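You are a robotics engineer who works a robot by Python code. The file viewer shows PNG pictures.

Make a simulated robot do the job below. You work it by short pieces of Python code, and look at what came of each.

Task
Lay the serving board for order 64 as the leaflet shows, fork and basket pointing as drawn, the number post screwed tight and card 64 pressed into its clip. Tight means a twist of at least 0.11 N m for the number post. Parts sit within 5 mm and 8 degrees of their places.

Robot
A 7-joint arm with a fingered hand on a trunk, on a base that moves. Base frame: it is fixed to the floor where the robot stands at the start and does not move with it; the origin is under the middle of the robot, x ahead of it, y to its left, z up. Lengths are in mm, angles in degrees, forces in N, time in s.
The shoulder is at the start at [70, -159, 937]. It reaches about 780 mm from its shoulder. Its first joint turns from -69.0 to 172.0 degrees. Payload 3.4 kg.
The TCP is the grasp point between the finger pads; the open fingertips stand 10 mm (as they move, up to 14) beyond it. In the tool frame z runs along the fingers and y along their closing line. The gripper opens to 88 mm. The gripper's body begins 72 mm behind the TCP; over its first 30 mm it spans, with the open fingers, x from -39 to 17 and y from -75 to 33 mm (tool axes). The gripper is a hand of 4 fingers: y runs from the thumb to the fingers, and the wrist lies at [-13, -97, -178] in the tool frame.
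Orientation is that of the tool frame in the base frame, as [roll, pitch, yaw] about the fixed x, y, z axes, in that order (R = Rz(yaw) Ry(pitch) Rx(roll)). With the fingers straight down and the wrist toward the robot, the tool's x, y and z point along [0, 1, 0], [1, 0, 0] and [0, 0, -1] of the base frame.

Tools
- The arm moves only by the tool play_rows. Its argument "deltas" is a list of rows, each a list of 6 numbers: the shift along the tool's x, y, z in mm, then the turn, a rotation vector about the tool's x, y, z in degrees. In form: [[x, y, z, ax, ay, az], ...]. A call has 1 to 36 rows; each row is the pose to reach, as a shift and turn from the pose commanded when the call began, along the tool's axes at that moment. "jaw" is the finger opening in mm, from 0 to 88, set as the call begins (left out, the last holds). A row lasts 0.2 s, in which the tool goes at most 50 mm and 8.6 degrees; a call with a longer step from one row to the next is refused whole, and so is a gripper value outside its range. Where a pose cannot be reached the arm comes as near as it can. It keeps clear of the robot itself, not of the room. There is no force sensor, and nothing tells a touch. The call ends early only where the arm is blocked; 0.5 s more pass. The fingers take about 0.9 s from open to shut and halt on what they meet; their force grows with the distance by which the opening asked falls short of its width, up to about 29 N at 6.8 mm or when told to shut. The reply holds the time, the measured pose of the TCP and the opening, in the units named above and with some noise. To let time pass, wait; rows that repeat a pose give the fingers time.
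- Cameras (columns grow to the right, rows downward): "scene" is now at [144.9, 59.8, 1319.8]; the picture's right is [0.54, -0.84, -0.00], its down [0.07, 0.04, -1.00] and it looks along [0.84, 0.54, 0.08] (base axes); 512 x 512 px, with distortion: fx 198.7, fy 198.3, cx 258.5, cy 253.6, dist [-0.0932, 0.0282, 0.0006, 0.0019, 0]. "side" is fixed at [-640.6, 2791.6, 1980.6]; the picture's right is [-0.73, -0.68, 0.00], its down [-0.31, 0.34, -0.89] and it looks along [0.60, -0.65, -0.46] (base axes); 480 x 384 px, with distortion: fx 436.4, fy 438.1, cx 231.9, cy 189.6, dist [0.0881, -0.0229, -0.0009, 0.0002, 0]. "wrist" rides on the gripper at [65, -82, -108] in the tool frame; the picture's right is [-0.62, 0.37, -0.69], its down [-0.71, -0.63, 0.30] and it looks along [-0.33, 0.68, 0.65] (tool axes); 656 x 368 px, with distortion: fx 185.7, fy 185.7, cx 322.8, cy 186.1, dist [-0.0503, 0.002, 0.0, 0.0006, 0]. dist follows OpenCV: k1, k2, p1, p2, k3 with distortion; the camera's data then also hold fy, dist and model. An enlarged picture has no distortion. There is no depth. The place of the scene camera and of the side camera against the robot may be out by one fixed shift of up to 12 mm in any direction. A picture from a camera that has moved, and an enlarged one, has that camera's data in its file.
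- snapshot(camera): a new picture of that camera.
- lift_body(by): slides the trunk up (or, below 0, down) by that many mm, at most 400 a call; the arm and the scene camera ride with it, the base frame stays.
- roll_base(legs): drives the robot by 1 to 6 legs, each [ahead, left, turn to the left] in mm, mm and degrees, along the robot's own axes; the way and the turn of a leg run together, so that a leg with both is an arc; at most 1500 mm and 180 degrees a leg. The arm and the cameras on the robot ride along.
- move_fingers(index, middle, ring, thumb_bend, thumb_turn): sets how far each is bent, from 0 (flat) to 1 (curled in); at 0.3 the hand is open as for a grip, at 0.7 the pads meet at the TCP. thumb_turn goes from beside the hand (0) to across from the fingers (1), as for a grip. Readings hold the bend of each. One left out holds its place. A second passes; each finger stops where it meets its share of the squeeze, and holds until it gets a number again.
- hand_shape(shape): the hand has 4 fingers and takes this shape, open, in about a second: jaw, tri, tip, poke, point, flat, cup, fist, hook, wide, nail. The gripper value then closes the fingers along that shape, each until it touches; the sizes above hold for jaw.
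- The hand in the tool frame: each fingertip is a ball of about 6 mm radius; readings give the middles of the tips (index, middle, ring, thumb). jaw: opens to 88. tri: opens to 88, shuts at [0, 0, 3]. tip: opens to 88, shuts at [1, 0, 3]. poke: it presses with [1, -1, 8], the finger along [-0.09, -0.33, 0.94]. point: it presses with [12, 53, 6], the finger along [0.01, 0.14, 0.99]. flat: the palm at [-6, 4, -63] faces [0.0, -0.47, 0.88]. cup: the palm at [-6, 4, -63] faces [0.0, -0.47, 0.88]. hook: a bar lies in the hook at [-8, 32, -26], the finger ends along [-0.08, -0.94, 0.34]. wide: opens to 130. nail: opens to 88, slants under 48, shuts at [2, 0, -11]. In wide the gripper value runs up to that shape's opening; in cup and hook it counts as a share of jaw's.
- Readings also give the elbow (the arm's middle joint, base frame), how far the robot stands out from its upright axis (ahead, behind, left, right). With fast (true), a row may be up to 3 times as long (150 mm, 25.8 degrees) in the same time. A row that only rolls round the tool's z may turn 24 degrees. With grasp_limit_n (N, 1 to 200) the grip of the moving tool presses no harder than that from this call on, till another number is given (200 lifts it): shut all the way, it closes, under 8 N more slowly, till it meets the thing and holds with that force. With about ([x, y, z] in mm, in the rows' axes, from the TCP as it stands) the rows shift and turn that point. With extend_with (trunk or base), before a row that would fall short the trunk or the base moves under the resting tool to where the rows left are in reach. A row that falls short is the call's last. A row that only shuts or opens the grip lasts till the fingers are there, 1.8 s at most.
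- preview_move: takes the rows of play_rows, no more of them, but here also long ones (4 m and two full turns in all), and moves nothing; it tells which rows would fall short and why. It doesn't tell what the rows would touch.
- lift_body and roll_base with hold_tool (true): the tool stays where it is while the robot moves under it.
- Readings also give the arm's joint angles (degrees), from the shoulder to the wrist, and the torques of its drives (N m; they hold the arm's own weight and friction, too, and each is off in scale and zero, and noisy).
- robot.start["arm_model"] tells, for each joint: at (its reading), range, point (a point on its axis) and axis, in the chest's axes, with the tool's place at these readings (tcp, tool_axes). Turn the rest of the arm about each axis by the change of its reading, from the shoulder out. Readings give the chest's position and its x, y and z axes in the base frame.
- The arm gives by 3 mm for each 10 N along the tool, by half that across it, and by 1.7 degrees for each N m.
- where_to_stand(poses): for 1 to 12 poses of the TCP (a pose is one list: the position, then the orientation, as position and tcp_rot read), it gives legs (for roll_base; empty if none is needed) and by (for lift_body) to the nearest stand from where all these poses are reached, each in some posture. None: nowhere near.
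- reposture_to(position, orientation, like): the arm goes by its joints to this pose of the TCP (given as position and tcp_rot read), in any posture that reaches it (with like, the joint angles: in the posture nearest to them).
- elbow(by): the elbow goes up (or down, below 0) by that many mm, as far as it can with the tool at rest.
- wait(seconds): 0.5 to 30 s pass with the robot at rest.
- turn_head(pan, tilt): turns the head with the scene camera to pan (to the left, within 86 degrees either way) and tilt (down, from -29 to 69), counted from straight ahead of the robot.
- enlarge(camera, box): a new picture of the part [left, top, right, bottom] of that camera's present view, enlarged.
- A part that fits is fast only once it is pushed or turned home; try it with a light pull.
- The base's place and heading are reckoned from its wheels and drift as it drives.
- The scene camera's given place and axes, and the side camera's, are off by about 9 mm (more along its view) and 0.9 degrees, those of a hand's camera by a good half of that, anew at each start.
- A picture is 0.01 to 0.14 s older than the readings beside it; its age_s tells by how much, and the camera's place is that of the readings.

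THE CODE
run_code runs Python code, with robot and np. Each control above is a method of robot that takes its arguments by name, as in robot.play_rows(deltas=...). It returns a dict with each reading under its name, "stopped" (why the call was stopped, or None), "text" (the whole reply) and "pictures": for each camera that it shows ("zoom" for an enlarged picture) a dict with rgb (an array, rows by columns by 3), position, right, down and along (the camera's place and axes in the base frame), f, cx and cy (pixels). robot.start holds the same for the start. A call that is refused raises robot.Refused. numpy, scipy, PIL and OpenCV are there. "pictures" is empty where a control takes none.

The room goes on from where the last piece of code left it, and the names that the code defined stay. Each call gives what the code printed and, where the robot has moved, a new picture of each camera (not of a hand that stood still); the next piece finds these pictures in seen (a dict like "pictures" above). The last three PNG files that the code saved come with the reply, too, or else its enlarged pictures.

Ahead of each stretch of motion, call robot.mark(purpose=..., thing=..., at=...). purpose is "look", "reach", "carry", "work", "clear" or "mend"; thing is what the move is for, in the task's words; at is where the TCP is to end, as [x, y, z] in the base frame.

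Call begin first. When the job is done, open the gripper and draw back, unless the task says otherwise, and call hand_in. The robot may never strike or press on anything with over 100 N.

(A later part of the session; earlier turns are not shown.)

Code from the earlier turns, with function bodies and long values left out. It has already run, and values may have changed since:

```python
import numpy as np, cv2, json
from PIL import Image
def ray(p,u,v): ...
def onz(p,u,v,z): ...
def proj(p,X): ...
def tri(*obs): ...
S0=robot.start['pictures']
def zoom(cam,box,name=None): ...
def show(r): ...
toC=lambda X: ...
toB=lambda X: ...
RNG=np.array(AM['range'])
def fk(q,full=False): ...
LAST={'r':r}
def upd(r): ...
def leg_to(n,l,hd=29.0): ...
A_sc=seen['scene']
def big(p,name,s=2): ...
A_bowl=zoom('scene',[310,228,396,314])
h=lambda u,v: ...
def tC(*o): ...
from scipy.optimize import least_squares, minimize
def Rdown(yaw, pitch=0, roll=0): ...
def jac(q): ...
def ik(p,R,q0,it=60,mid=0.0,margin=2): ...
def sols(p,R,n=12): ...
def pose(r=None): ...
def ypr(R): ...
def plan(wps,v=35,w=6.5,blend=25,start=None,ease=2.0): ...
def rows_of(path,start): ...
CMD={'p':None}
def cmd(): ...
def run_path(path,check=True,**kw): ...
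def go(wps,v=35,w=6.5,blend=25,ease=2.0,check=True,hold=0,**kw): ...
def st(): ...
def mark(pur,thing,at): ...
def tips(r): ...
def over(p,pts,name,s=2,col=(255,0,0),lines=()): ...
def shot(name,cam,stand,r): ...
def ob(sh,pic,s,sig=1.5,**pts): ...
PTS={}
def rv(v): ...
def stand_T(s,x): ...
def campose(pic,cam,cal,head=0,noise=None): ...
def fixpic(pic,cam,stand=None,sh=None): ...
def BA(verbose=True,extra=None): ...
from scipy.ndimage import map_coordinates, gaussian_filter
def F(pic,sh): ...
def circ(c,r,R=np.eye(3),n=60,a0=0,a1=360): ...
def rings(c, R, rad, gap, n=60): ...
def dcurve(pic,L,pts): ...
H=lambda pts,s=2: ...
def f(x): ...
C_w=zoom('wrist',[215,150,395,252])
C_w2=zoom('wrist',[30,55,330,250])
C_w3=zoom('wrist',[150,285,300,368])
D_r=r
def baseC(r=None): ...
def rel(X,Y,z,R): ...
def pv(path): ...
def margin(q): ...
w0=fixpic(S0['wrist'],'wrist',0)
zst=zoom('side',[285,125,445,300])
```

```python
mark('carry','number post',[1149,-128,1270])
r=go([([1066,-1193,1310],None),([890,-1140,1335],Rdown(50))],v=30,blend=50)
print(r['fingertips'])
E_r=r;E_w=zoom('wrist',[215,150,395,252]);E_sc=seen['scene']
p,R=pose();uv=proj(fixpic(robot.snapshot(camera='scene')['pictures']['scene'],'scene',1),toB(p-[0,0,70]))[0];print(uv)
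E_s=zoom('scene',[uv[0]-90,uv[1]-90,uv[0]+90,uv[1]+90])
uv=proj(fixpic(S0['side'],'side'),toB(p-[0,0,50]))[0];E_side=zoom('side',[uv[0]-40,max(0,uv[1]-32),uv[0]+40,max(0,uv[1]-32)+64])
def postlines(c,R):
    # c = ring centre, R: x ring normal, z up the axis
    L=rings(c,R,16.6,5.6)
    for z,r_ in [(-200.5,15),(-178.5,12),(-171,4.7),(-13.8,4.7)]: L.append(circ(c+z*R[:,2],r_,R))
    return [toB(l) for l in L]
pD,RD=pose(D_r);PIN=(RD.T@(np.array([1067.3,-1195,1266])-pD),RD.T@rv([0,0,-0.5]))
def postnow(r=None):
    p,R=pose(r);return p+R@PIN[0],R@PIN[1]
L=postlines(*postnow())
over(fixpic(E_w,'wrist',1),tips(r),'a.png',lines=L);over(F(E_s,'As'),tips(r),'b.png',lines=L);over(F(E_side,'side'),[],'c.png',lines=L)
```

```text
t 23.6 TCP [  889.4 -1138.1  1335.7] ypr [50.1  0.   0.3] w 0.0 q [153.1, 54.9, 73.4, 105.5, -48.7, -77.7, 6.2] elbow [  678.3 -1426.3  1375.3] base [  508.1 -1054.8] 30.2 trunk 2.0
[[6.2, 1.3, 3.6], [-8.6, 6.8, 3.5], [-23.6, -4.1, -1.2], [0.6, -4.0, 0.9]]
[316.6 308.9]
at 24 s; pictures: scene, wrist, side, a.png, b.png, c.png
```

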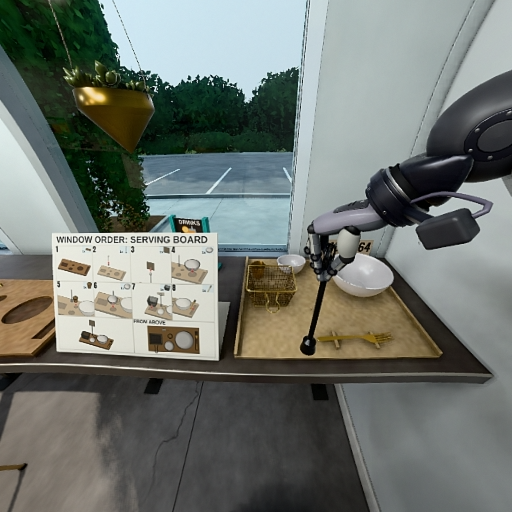

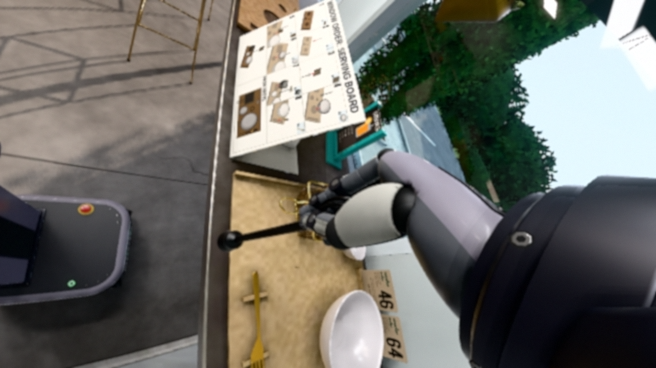

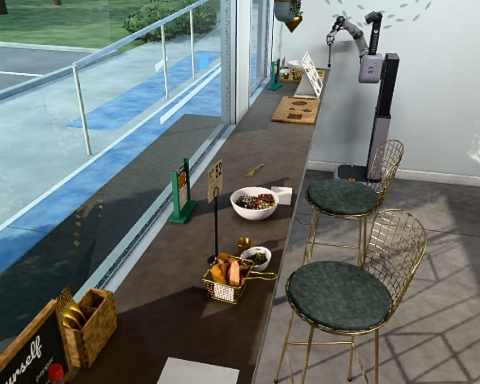

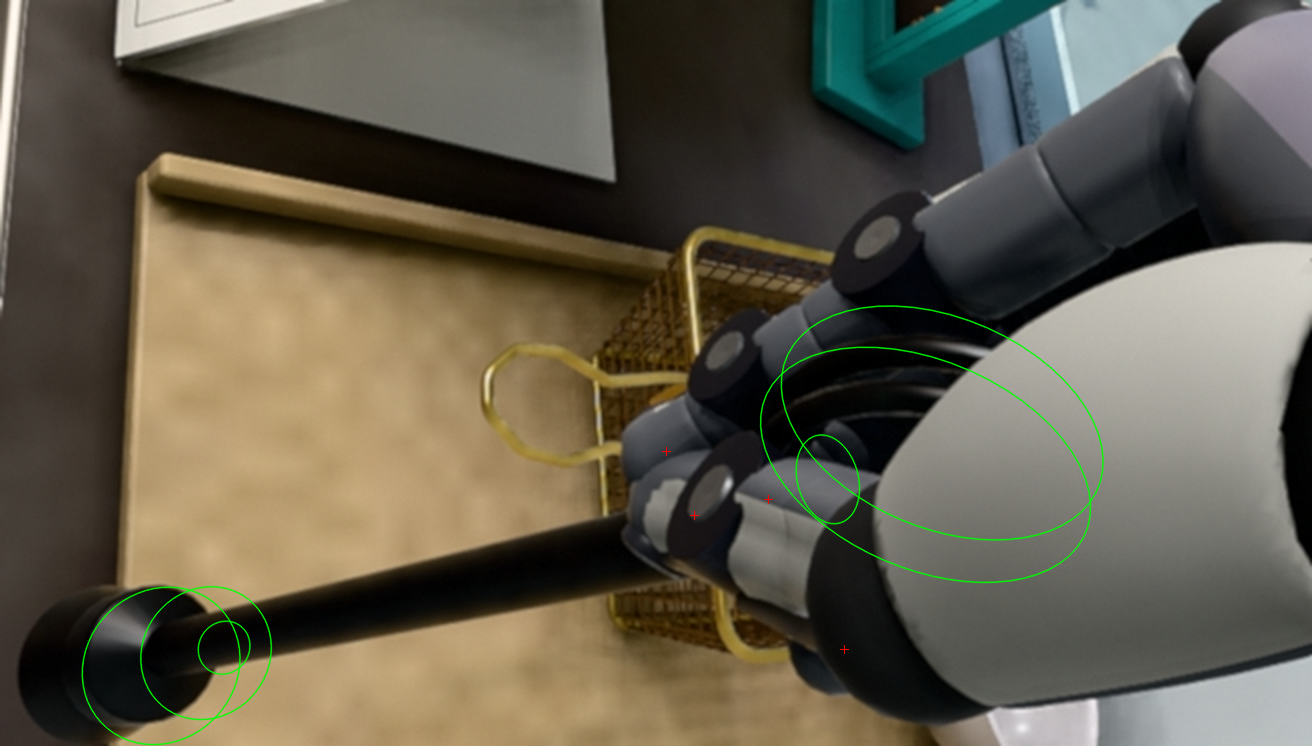

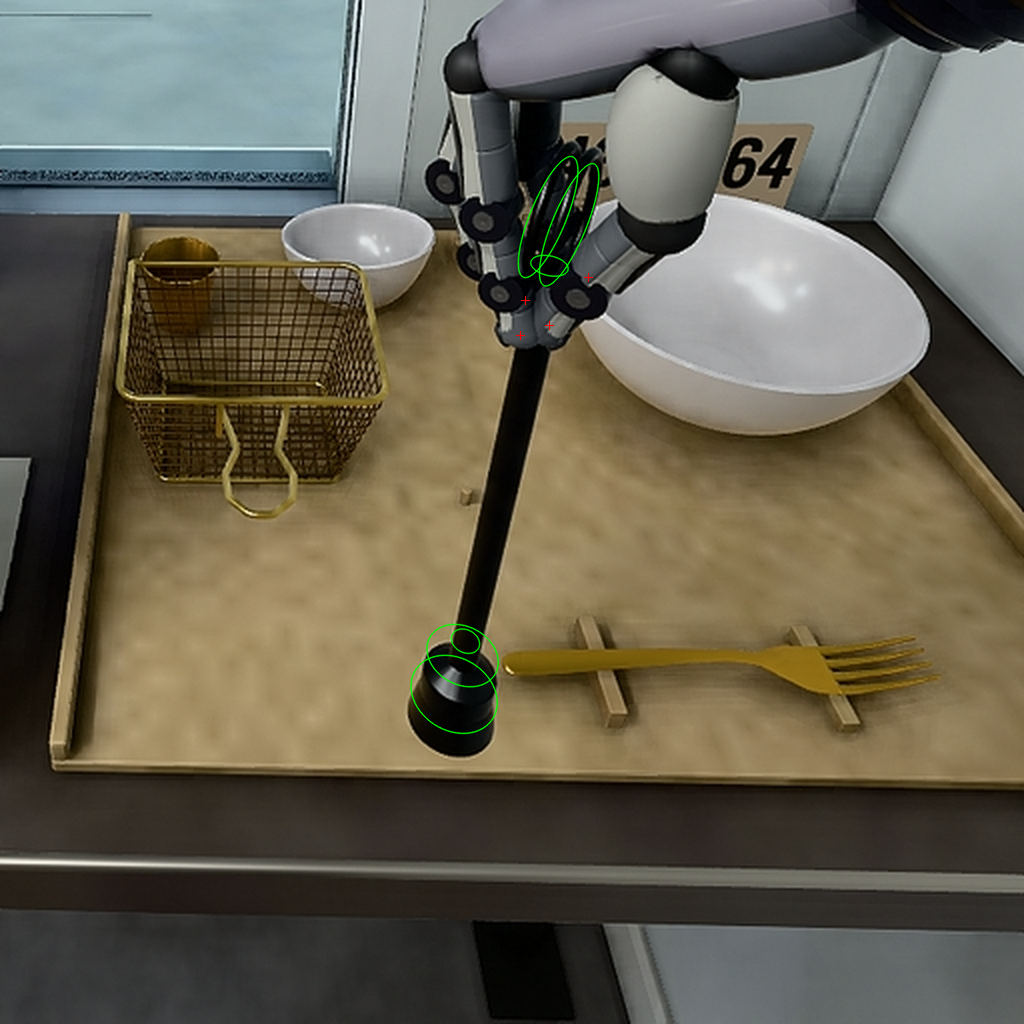

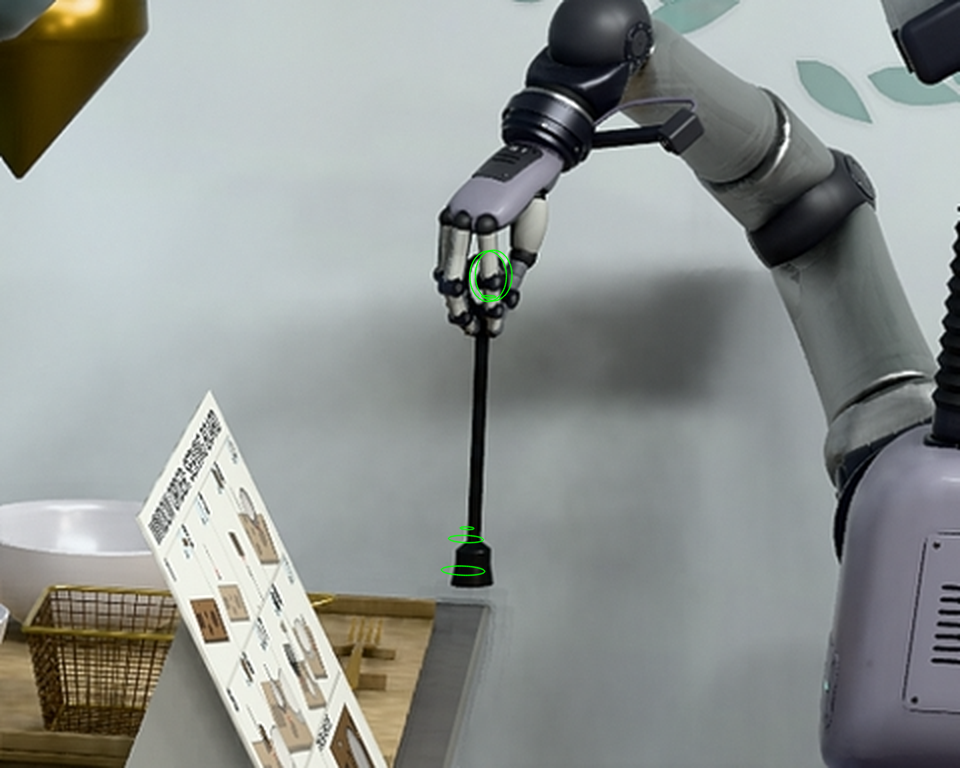

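```python
g=zoom('scene',[292,222,378,308]);big(g,'a.png')
def scene_now(): return robot.snapshot(camera='scene')['pictures']['scene']
PROF=[(0,15),(14,12.4),(22,12),(28,4.7),(160,4.7)]
def sil(pic,foot,ax,prof=PROF):
    ax=ax/np.linalg.norm(ax);e1=np.cross(ax,[0,1,0]);e1/=np.linalg.norm(e1);R=np.stack([e1,np.cross(ax,e1),ax],1)
    cs=[proj(pic,toB(circ(foot+z*ax,r_,R,24))) for z,r_ in prof]
    h_,w_=pic['rgb'].shape[:2];m=np.zeros((h_*4,w_*4),np.uint8)
    for a,b in zip(cs[:-1],cs[1:]):
        hull=cv2.convexHull((((np.vstack([a,b])+.5)*4-.5)*16).round().astype(np.int32));cv2.fillConvexPoly(m,hull,255,cv2.LINE_8,4)
    return cv2.resize(m,(w_,h_),interpolation=cv2.INTER_AREA)/255.
def outline(pic,m,name,s=2):
    im=np.array(Image.fromarray(pic['rgb']).resize((pic['rgb'].shape[1]*s,pic['rgb'].shape[0]*s),Image.LANCZOS))
    M=cv2.resize(m.astype(np.float32),(im.shape[1],im.shape[0]),interpolation=cv2.INTER_LINEAR)>.5
    cv2.drawContours(im,cv2.findContours(M.astype(np.uint8),cv2.RETR_EXTERNAL,cv2.CHAIN_APPROX_NONE)[0],-1,(0,255,0),1)
    Image.fromarray(im).save(name)
def dsil(pic,foot,ax,pts,prof=PROF):
    from shapely.geometry import Point
def sdist(pic,foot,ax,pts,prof=PROF):
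    ax=ax/np.linalg.norm(ax);e1=np.cross(ax,[0,1,0]);e1/=np.linalg.norm(e1);R=np.stack([e1,np.cross(ax,e1),ax],1)
    cs=[proj(pic,toB(circ(foot+z*ax,r_,R,48))) for z,r_ in prof]
    hs=[cv2.convexHull(np.vstack([a,b]).astype(np.float32)) for a,b in zip(cs[:-1],cs[1:])]
    return np.array([max(cv2.pointPolygonTest(hh,(float(u),float(v)),True) for hh in hs) for u,v in pts])
def edges(pic,foot,ax,prof=PROF,rad=8,zmax=None):
    m=sil(pic,foot,ax,prof);g=pic['rgb'].astype(float).mean(2);g=gaussian_filter(g,0.7)
    c=max(cv2.findContours((m>.5).astype(np.uint8),cv2.RETR_EXTERNAL,cv2.CHAIN_APPROX_NONE)[0],key=len)[:,0].astype(float)
    ms=gaussian_filter(m,2);gy,gx=np.gradient(ms);out=[]
    top=proj(pic,toB(foot+ax/np.linalg.norm(ax)*prof[-1][0]))[0]
    for u,v in c[::4]:
        if np.linalg.norm([u,v]-top)<25 or min(u,v)<3 or u>g.shape[1]-4 or v>g.shape[0]-4: continue
        n=-np.array([gx[int(v),int(u)],gy[int(v),int(u)]]);n/=np.linalg.norm(n)+1e-9
        t=np.arange(-rad,rad+.01,.25);pr=map_coordinates(g,[v+t*n[1],u+t*n[0]],order=1,mode='nearest')
        d=np.gradient(np.sqrt(pr+10));i=np.argmax(d)
        if d[i]>0.12 and 0<i<len(t)-1 and pr[max(0,i-8)]<60: out.append([u+t[i]*n[0],v+t[i]*n[1]])
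    return np.array(out)
def fitpost(pics,foot,ax,prof=PROF,rads=(14,7,4)):
    x=np.r_[foot,ax[0]/ax[2]*100,ax[1]/ax[2]*100]
    for rad in rads:
        E=[edges(p,x[:3],np.r_[x[3:],100],prof,rad) for p in pics]
        def f(y): return np.concatenate([sdist(p,y[:3],np.r_[y[3:],100],e,prof)*np.linalg.norm(toC(p['position'])-y[:3])/p['f']*w for p,e,w in zip(pics,E,[1,1,0.3])])
        res=least_squares(lambda d:f(x+d-1),np.ones(5),loss='cauchy',f_scale=0.5,diff_step=0.05);x=x+res.x-1
    a=np.r_[x[3:],100];print('fit',x,[len(e) for e in E],'med',np.median(np.abs(res.fun)).round(2))
    return x[:3],a/np.linalg.norm(a)
c,R=postnow();pics=[fixpic(E_w,'wrist',1),F(E_s,'As')]
foot,ax=fitpost(pics,c-200.5*R[:,2]+[-7,0,-4],R[:,2]+[0.04,0,0])
outline(pics[0],sil(pics[0],foot,ax),'b.png');outline(pics[1],sil(pics[1],foot,ax),'c.png')
p,R=pose();ft=R.T@(foot-p);at=R.T@ax;print('foot in tool',ft,'axis',at*100,'at z=3',ft+at*(3-ft[2])/at[2])
```

```text
fit [  886.1 -1136.8  1158.6     5.6    -2.6] [117, 96] med 0.29
foot in tool [  2.3  -1.1 177.1] axis [ -5.4   1.5 -99.8] at z=3 [-7.1  1.6  3. ]
at 24 s; pictures: a.png, b.png, c.png
```

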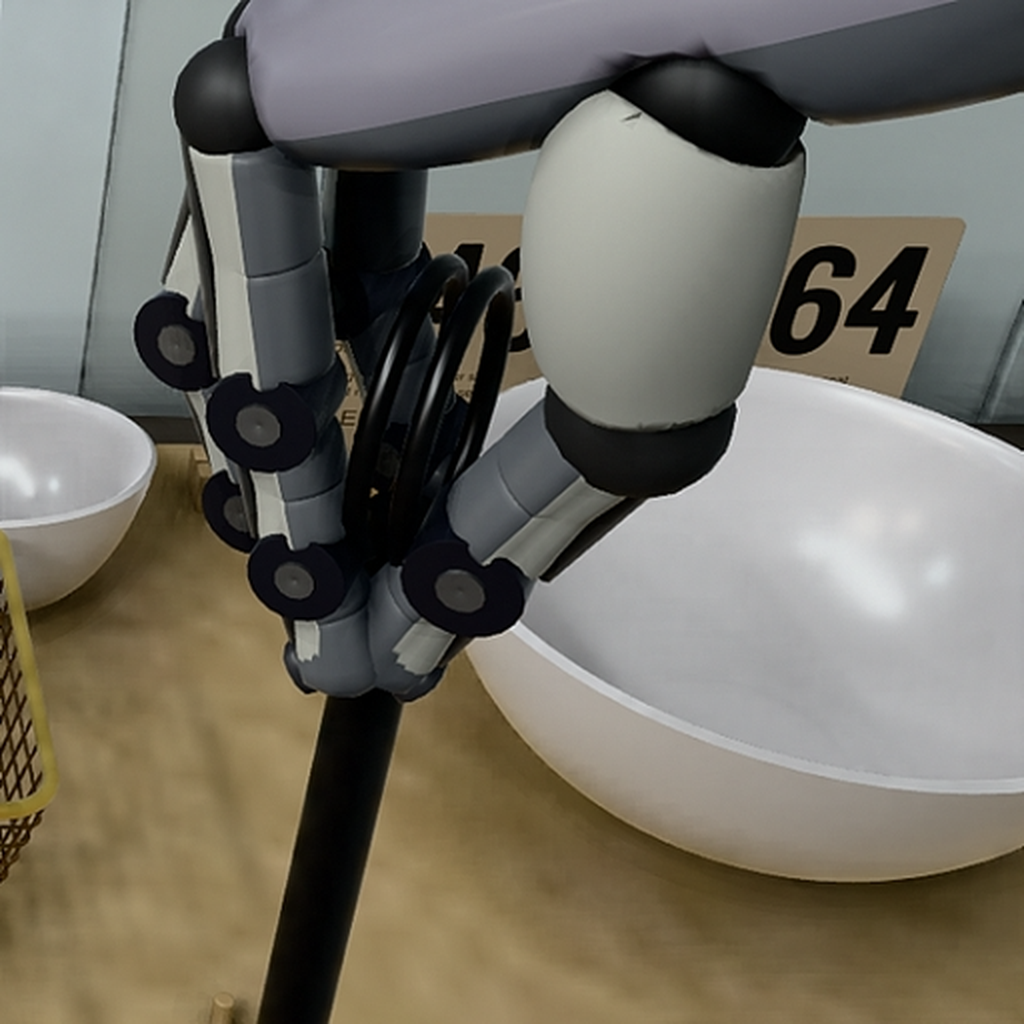

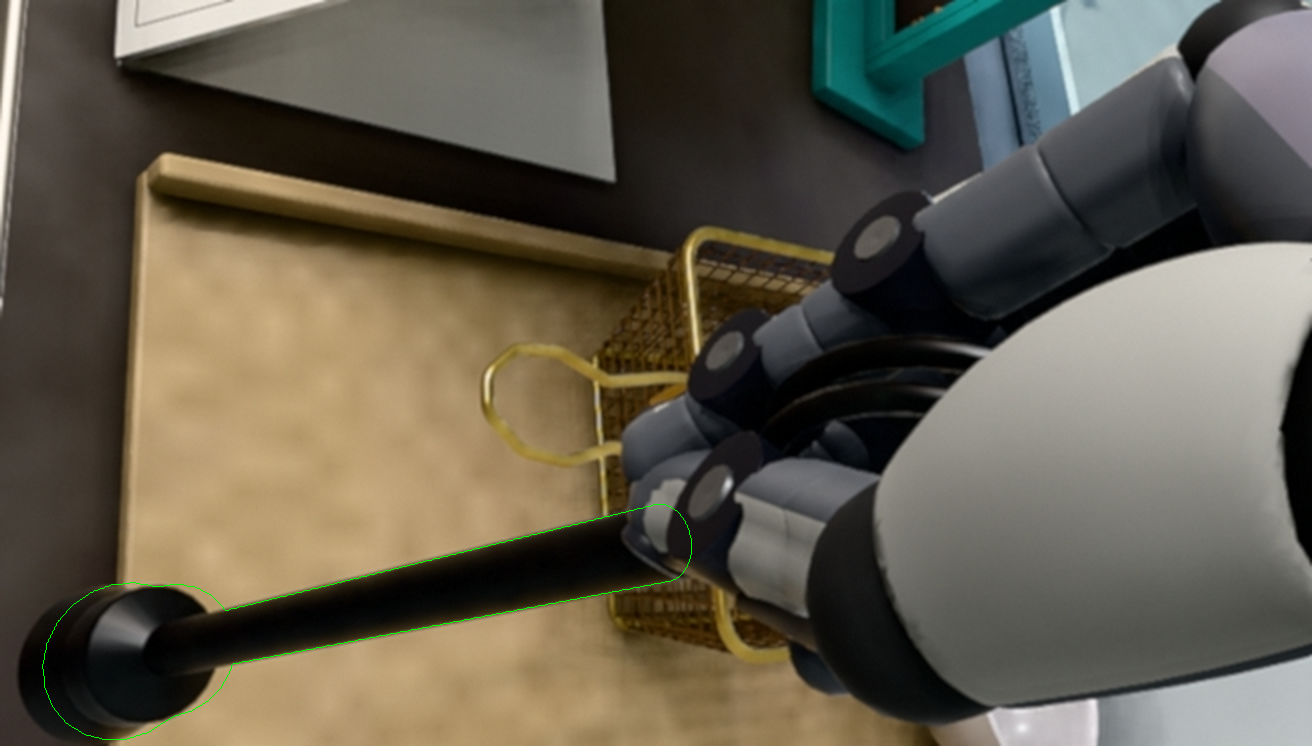

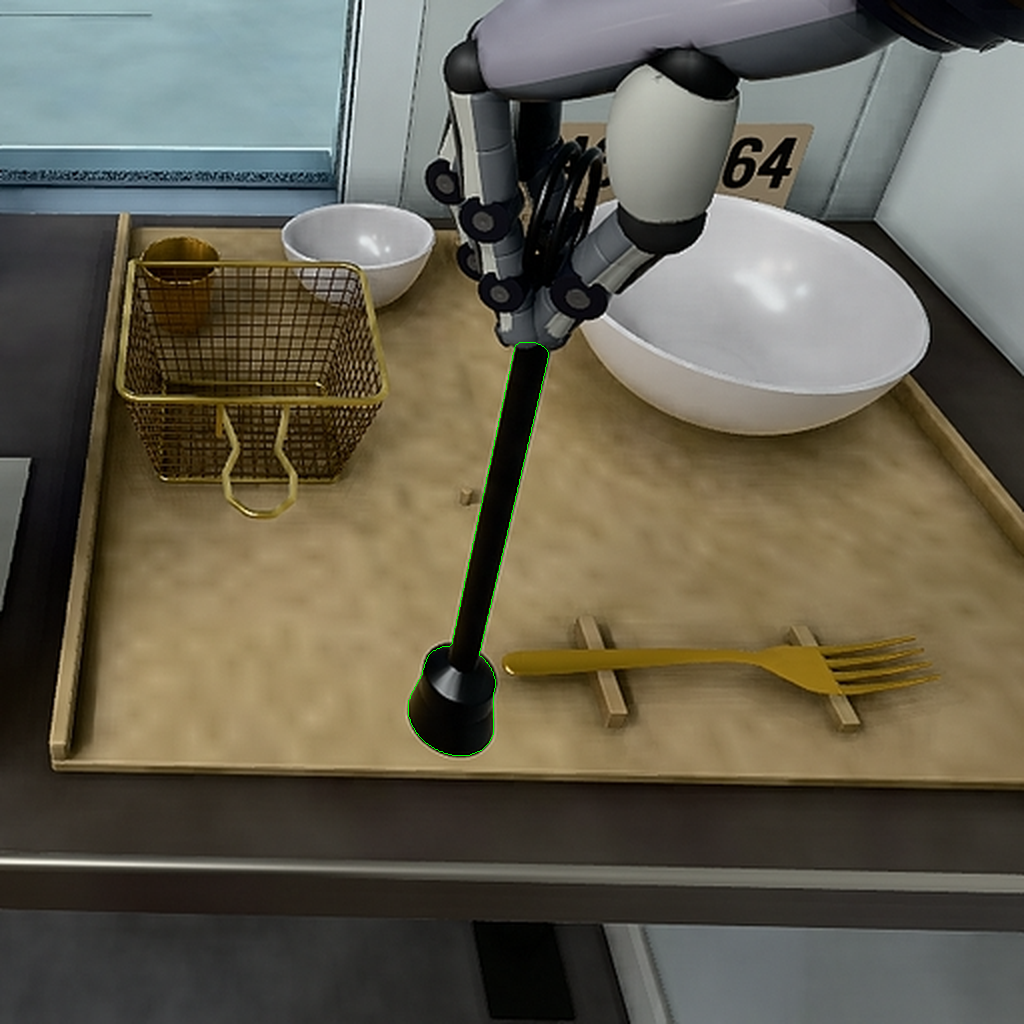

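```python
E_w2=zoom('wrist',[200,0,400,170]);E_w3=zoom('wrist',[225,255,425,367])
big(E_w2,'a.png');big(E_w3,'b.png');big(C_w3,'c.png')
```

```text
at 24 s; pictures: a.png, b.png, c.png
```

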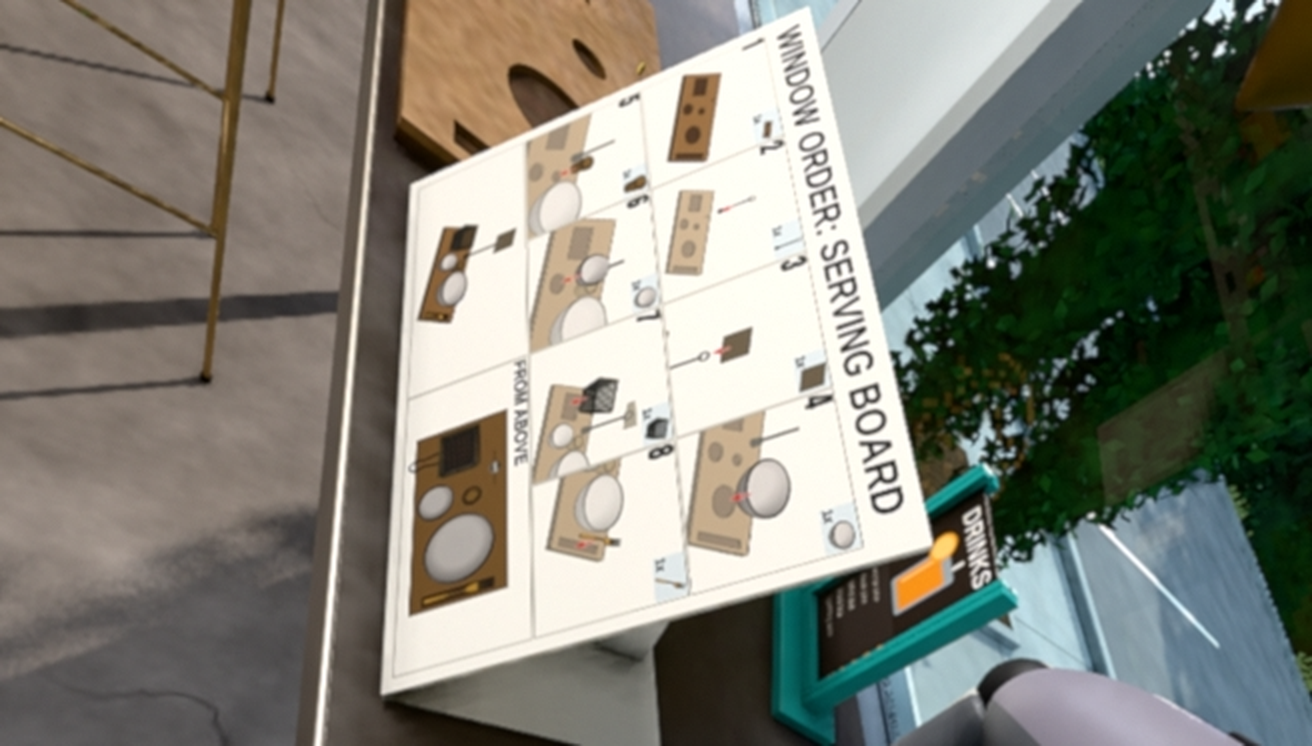

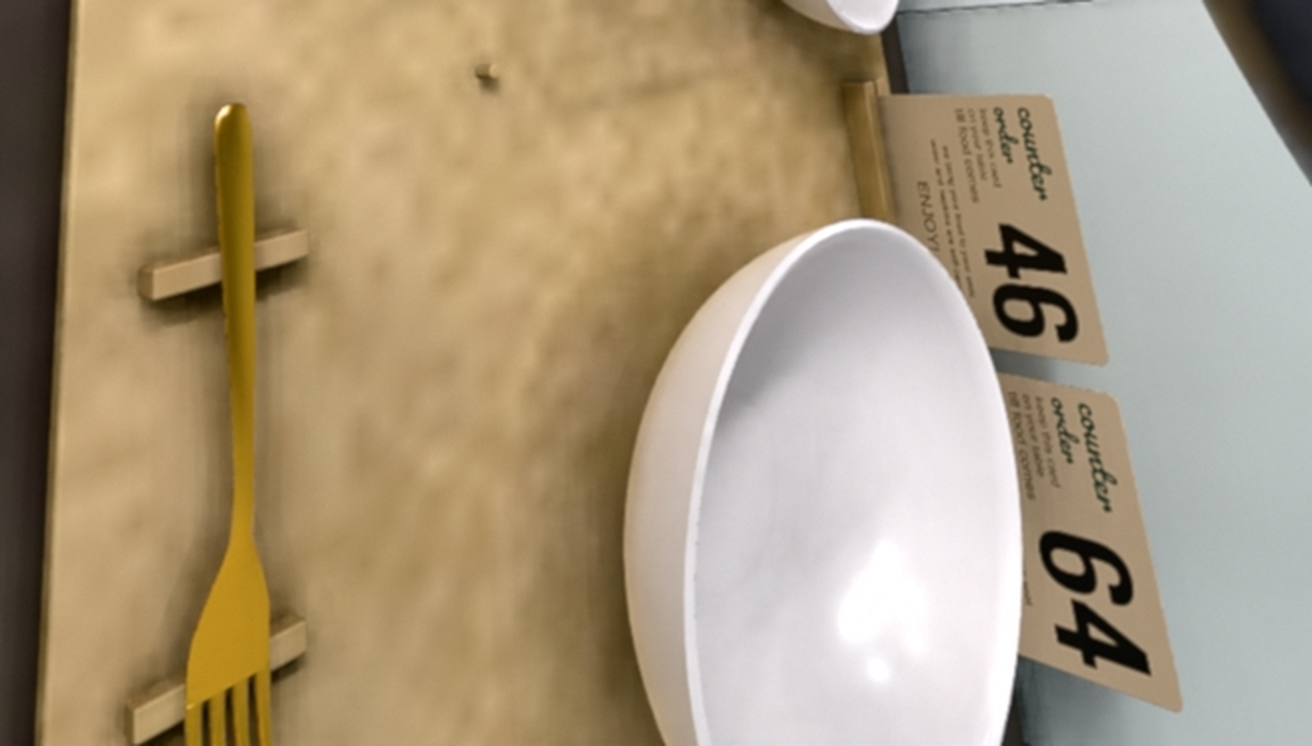

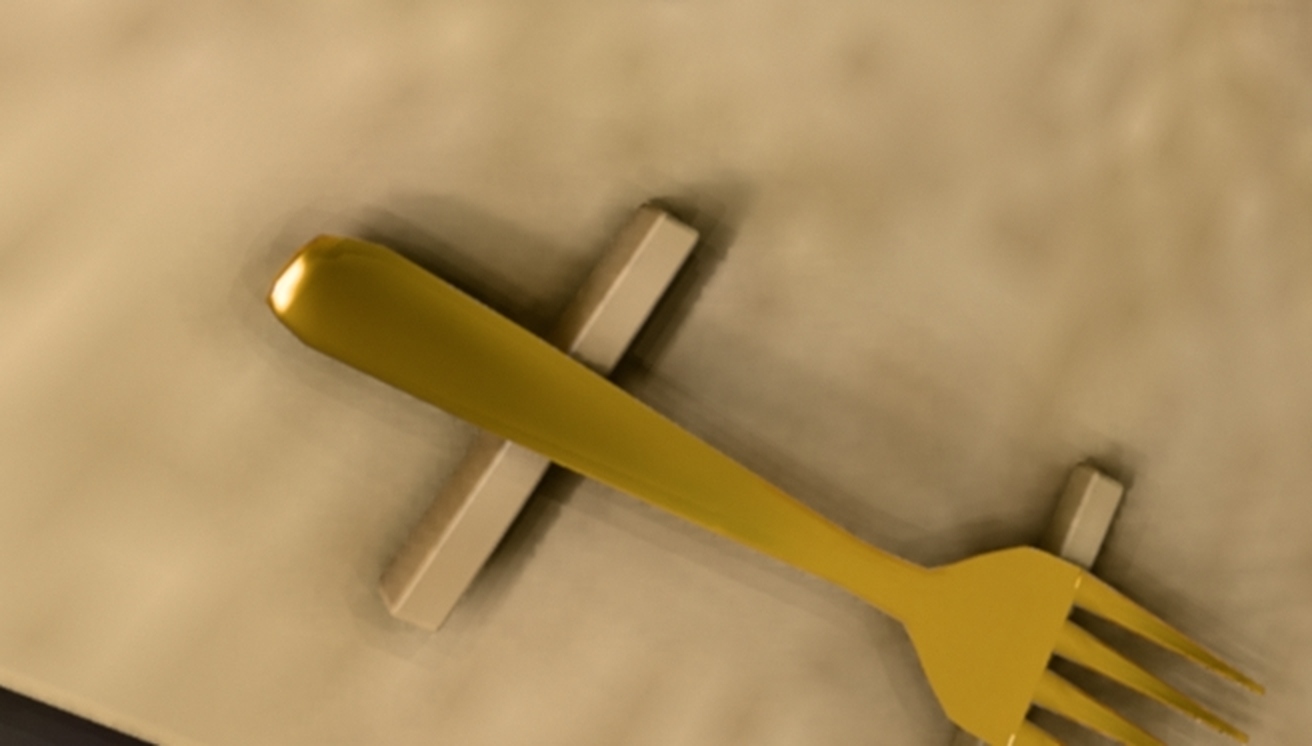

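```python
shot('Ew','wrist',1,E_r)
ob('Ew',E_w2,2,2,leafTL=(808,7),leafTR=(932,549),leafBR=(381,694),leafBL=(410,184),faTL=(506,409),faTR=(506,587),faBR=(409,616),faBL=(416,440),studtop=(645,65))
ob('Ew',E_w3,2,2,rAf=(308,246),rAn=(153,285),rBf=(306,637),rBn=(134,727),c46TL=(1050,95),c46TR=(1110,366),c64TL=(1114,395),c64TR=(1184,713),peg=(492,71))
ob('Ew',E_w,2,2,leafBR=(115,58),footR=(616,181))
ob('Cw',C_w3,2,2,rAf=(683,224),rAn=(415,621),rBf=(1109,477),tine1=(1263,691))
ob('Cw',C_w2,2,2,footR=(477,201),baskFL=(835,133),hRootL=(648,385),hRootR=(757,472),hKinkL=(499,476),hKinkR=(575,537),railFL=(978,133))
ob('Cw',C_w,2,2,c46TL=(1017,12))
ob('As',A_bowl,2,2,c64TL=(416,150),c64TR=(749,152))
ob('As',E_s,2,2,peg=(467,492))
ob('side',E_side,2,2,leafTR=(210,390),leafTL=(136,517),plant=(19,179))
def extra(X):
    g=lambda n:X[n]
    e=[(g('leafTL')[2]-g('leafTR')[2])/.5,(g('leafBL')[2]-g('leafBR')[2])/.5,(g('rAf')[2]-g('rAn')[2])/.3,(g('c46TL')[2]-g('c64TR')[2])/.5,(g('c46TR')[2]-g('c64TL')[2])/.5,(g('stemtop')[0]-g('peg')[0])/.5,(g('stemtop')[1]-g('peg')[1])/.5,(g('leafBR')[2]-g('footR')[2]+1.5)/1.5]
    for k in ('bNR','bFL','bFR'): e.append((g(k)[2]-g('bNL')[2])/.5)
    return e
sd=BA(extra=extra)
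for n in PTS:
    if n[0]!='t' and n[:3]!='cap': print(n,toC(PTS[n]),sd[n])
pics=[F(E_w,'Ew'),F(E_s,'As')]
foot,ax=fitpost(pics,np.array([882.,-1136,1161]),np.array([7.5,-2.6,100]))
outline(pics[0],sil(pics[0],foot,ax),'b.png');outline(pics[1],sil(pics[1],foot,ax),'c.png')
outline(F(E_side,'side'),sil(F(E_side,'side'),foot,ax),'a.png')
p,R=pose();ft=R.T@(foot-p);at=R.T@ax;print('foot in tool',ft,'axis',at*100,'at z=3',ft+at*(3-ft[2])/at[2])
```

```text
rms 0.68 [('leafTR', 'As', [-1.0, -2.9]), ('leafTR', 'side', [-4.3, 6.2])]
{'scene': [-0.51, 0.34, 0.3, -3.07, 5.84, 0.99, -4.32, 2.11, -5.77], 'wrist': [0.06, 0.24, -0.04, 3.45, 3.0, -0.79], 'side': [-0.47, -0.05, 0.14, 20.06, -1.34, -39.91]} 
sd [0.1, 0.13, 0.09, 3.5, 4.44, 2.27, 2.8, 3.58, 4.13, 0.11, 0.1, 0.11, 0.49, 0.5, 0.65, 0.12, 0.18, 0.18, 12.13, 6.97, 14.91] 
 {0: [-0.44, -8.72, 0.13]}
bFL [1179.8   56.2 1066.2] [3.6 4.6 1.7]
bFR [1177.5 -491.3 1065.9] [3.1 2.8 1.7]
bNL [ 904.6   56.7 1066.1] [3.3 4.5 1.7]
bNR [ 903.  -484.3 1066.1] [2.8 2.5 1.7]
baskFL [ 1181.1 -1008.6  1140.1] [1.2 1.1 1.4]
c46TL [ 1302.4 -1242.9  1171.9] [2.2 0.9 1.6]
c46TR [ 1298.7 -1347.3  1173.5] [2.6 0.9 1.8]
faBL [ 921.9 -775.6 1067.9] [1.1 1.4 1.4]
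faBR [ 920.7 -903.5 1068.4] [1.  1.1 1.5]
faTL [ 954.3 -775.3 1122.1] [1.1 1.4 1.3]
faTR [ 951.9 -903.6 1123.6] [1.  1.1 1.3]
footR [1104.1 -951.6 1054.5] [1.  1.  1.2]
hKinkL [ 1020.  -1067.   1148.3] [0.7 0.7 1. ]
hKinkR [ 1018.8 -1086.4  1149.1] [0.7 0.6 1. ]
hRootL [ 1060.6 -1060.3  1140.1] [0.8 0.7 1.1]
hRootR [ 1061.9 -1094.3  1138.2] [0.8 0.7 1.2]
leafBL [ 916.  -526.8 1053.9] [1.5 2.  1.3]
leafBR [ 913.7 -948.8 1053.9] [0.9 1.  1.3]
leafTL [1067.5 -528.5 1314.4] [1.6 2.  0.9]
leafTR [1062.8 -951.1 1314.2] [1.  0.9 0.8]
plant [1175.  -729.3 1477.8] [1.9 2.5 1.4]
rAf [  989.1 -1236.   1071. ] [0.7 0.6 1. ]
rAn [  939.7 -1235.6  1071. ] [0.7 0.6 1. ]
rBf [  988.5 -1339.3  1065.9] [0.9 0.7 1.2]
rBn [  939.1 -1338.5  1066.4] [0.9 0.7 1.3]
railFL [1335.3 -991.6 1075. ] [2.5 2.2 2.5]
stemtop [ 1069.8 -1196.2  1248.4] [0.8 0.5 0.8]
studtop [1143.9 -121.4 1078.9] [2.7 3.8 1.9]
c64TL [ 1298.2 -1357.3  1173.5] [3.5 1.  1.8]
c64TR [ 1301.2 -1465.   1171.9] [3.4 1.  1.6]
peg [ 1069.8 -1196.2  1066.6] [0.9 0.6 1.6]
fit [  883.  -1138.4  1159.6     6.6    -2.3] [147, 96] med 0.32
foot in tool [  3.7  -4.3 176.1] axis [ -6.    2.5 -99.8] at z=3 [-6.7  0.   3. ]
at 24 s; pictures: b.png, c.png, a.png
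```

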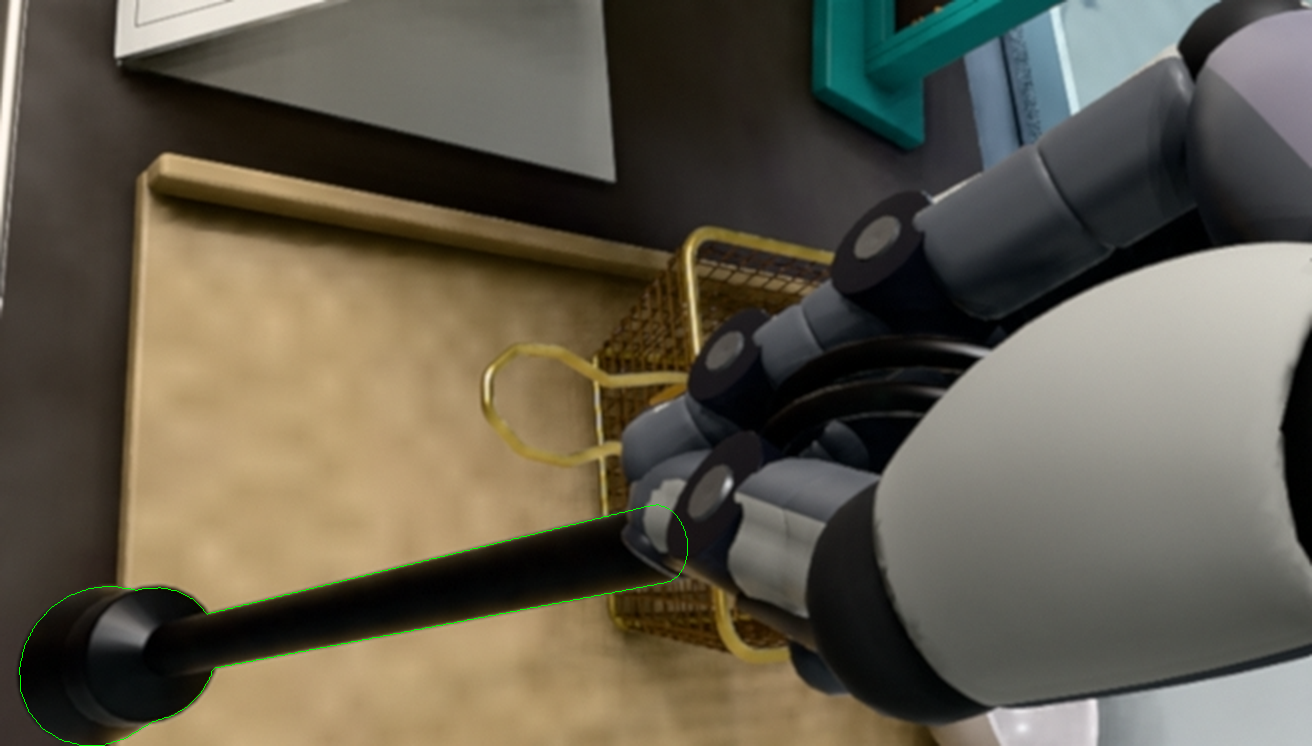

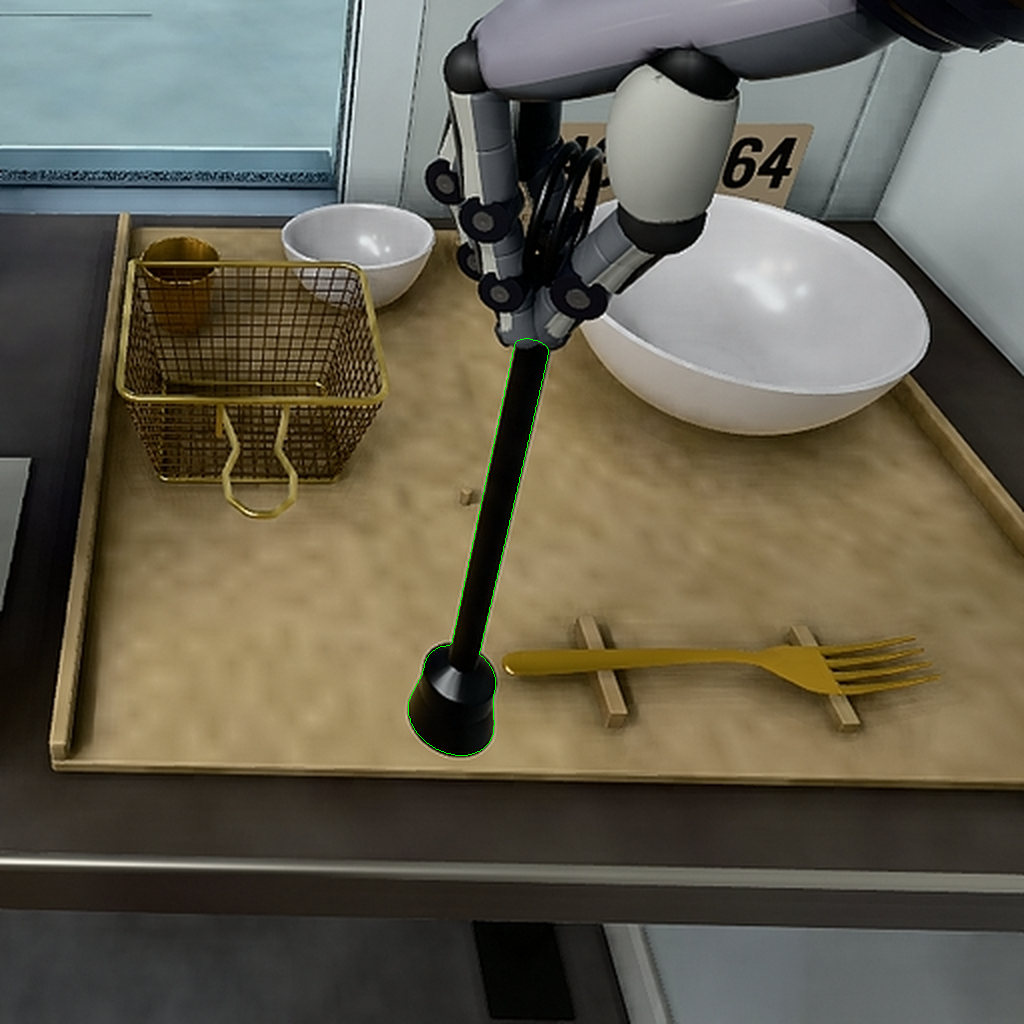

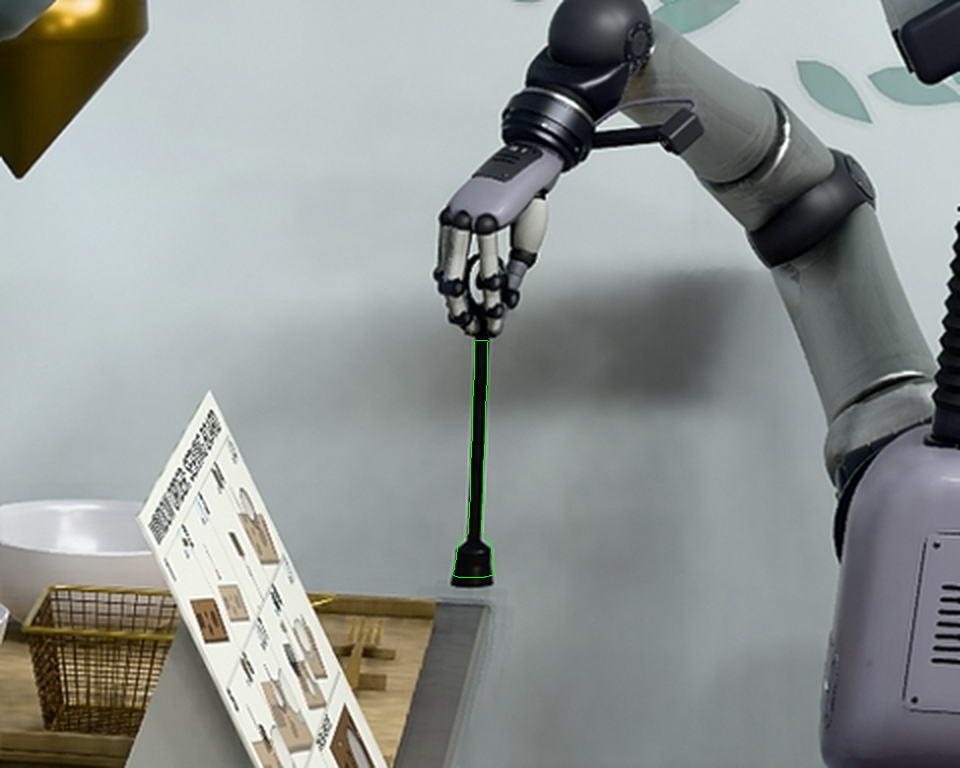

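```python
def legs_to(pts):
    x,y,h_=LAST['r']['robot x, y, heading'];out=[]
    for n,l,hd in pts:
        T=toB([n,l,0])[:2];B=T-np.array([x,y]);dth=np.radians(hd-h_);a=np.radians(h_)+dth/2
        c,s=np.cos(a),np.sin(a);v=np.array([c*B[0]+s*B[1],-s*B[0]+c*B[1]])
        if abs(dth)>1e-6: v*=(dth/2)/np.sin(dth/2)
        out.append([float(v[0]),float(v[1]),float(np.degrees(dth))]);x,y=T;h_=hd
    return out
def drive(pts):
    r=upd(robot.roll_base(legs=legs_to(pts)));CMD['p']=None;st();print(r['stands out']);return r
mark('carry','number post',[1144,-121,1275])
r=drive([(520,-470,29),(655,-140,29)])
print(r['fingertips'])
```

```text
t 29.0 TCP [1028.9 -221.9 1335.6] ypr [49.  -0.1  0.2] w 0.0 q [153.2, 54.9, 73.4, 105.5, -48.7, -77.7, 6.2] elbow [ 813.6 -503.1 1374.5] base [ 649.6 -130.2] 29.3 trunk 2.0
[424.0, 242.0, 262.0, 446.0]
[[6.9, 0.1, 3.1], [-8.6, 6.8, 3.5], [-23.6, -4.1, -1.2], [0.6, -4.0, 0.9]]
at 29 s; pictures: scene, wrist, side
```

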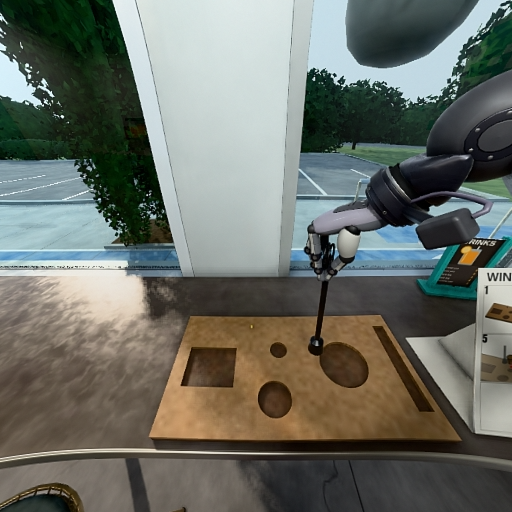

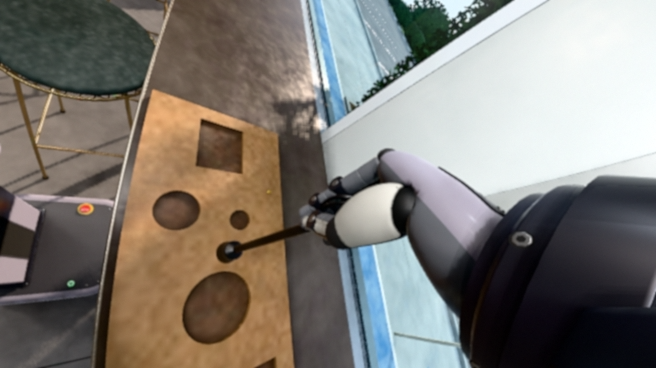

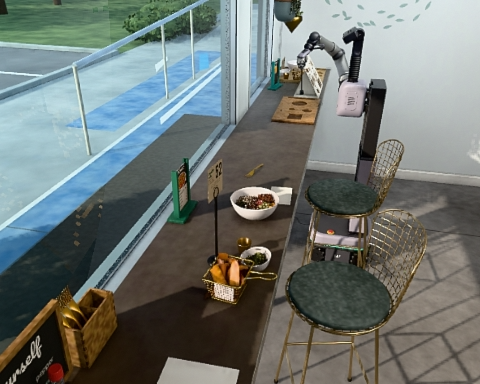

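```python
G_r=r;G_sc=seen['scene'];G_wr=seen['wrist']
G_s1=zoom('scene',[140,295,310,465]);G_s2=zoom('scene',[300,285,480,465]);G_s3=zoom('scene',[240,280,340,380]);G_s4=zoom('scene',[400,250,511,450])
G_w1=zoom('wrist',[120,80,340,210]);G_w2=zoom('wrist',[130,175,330,287]);G_w3=zoom('wrist',[95,255,315,367]);G_side=zoom('side',[262,62,342,126])
big(G_s1,'a.png');big(G_s2,'b.png');big(G_s3,'c.png')
```

```text
at 29 s; pictures: a.png, b.png, c.png
```

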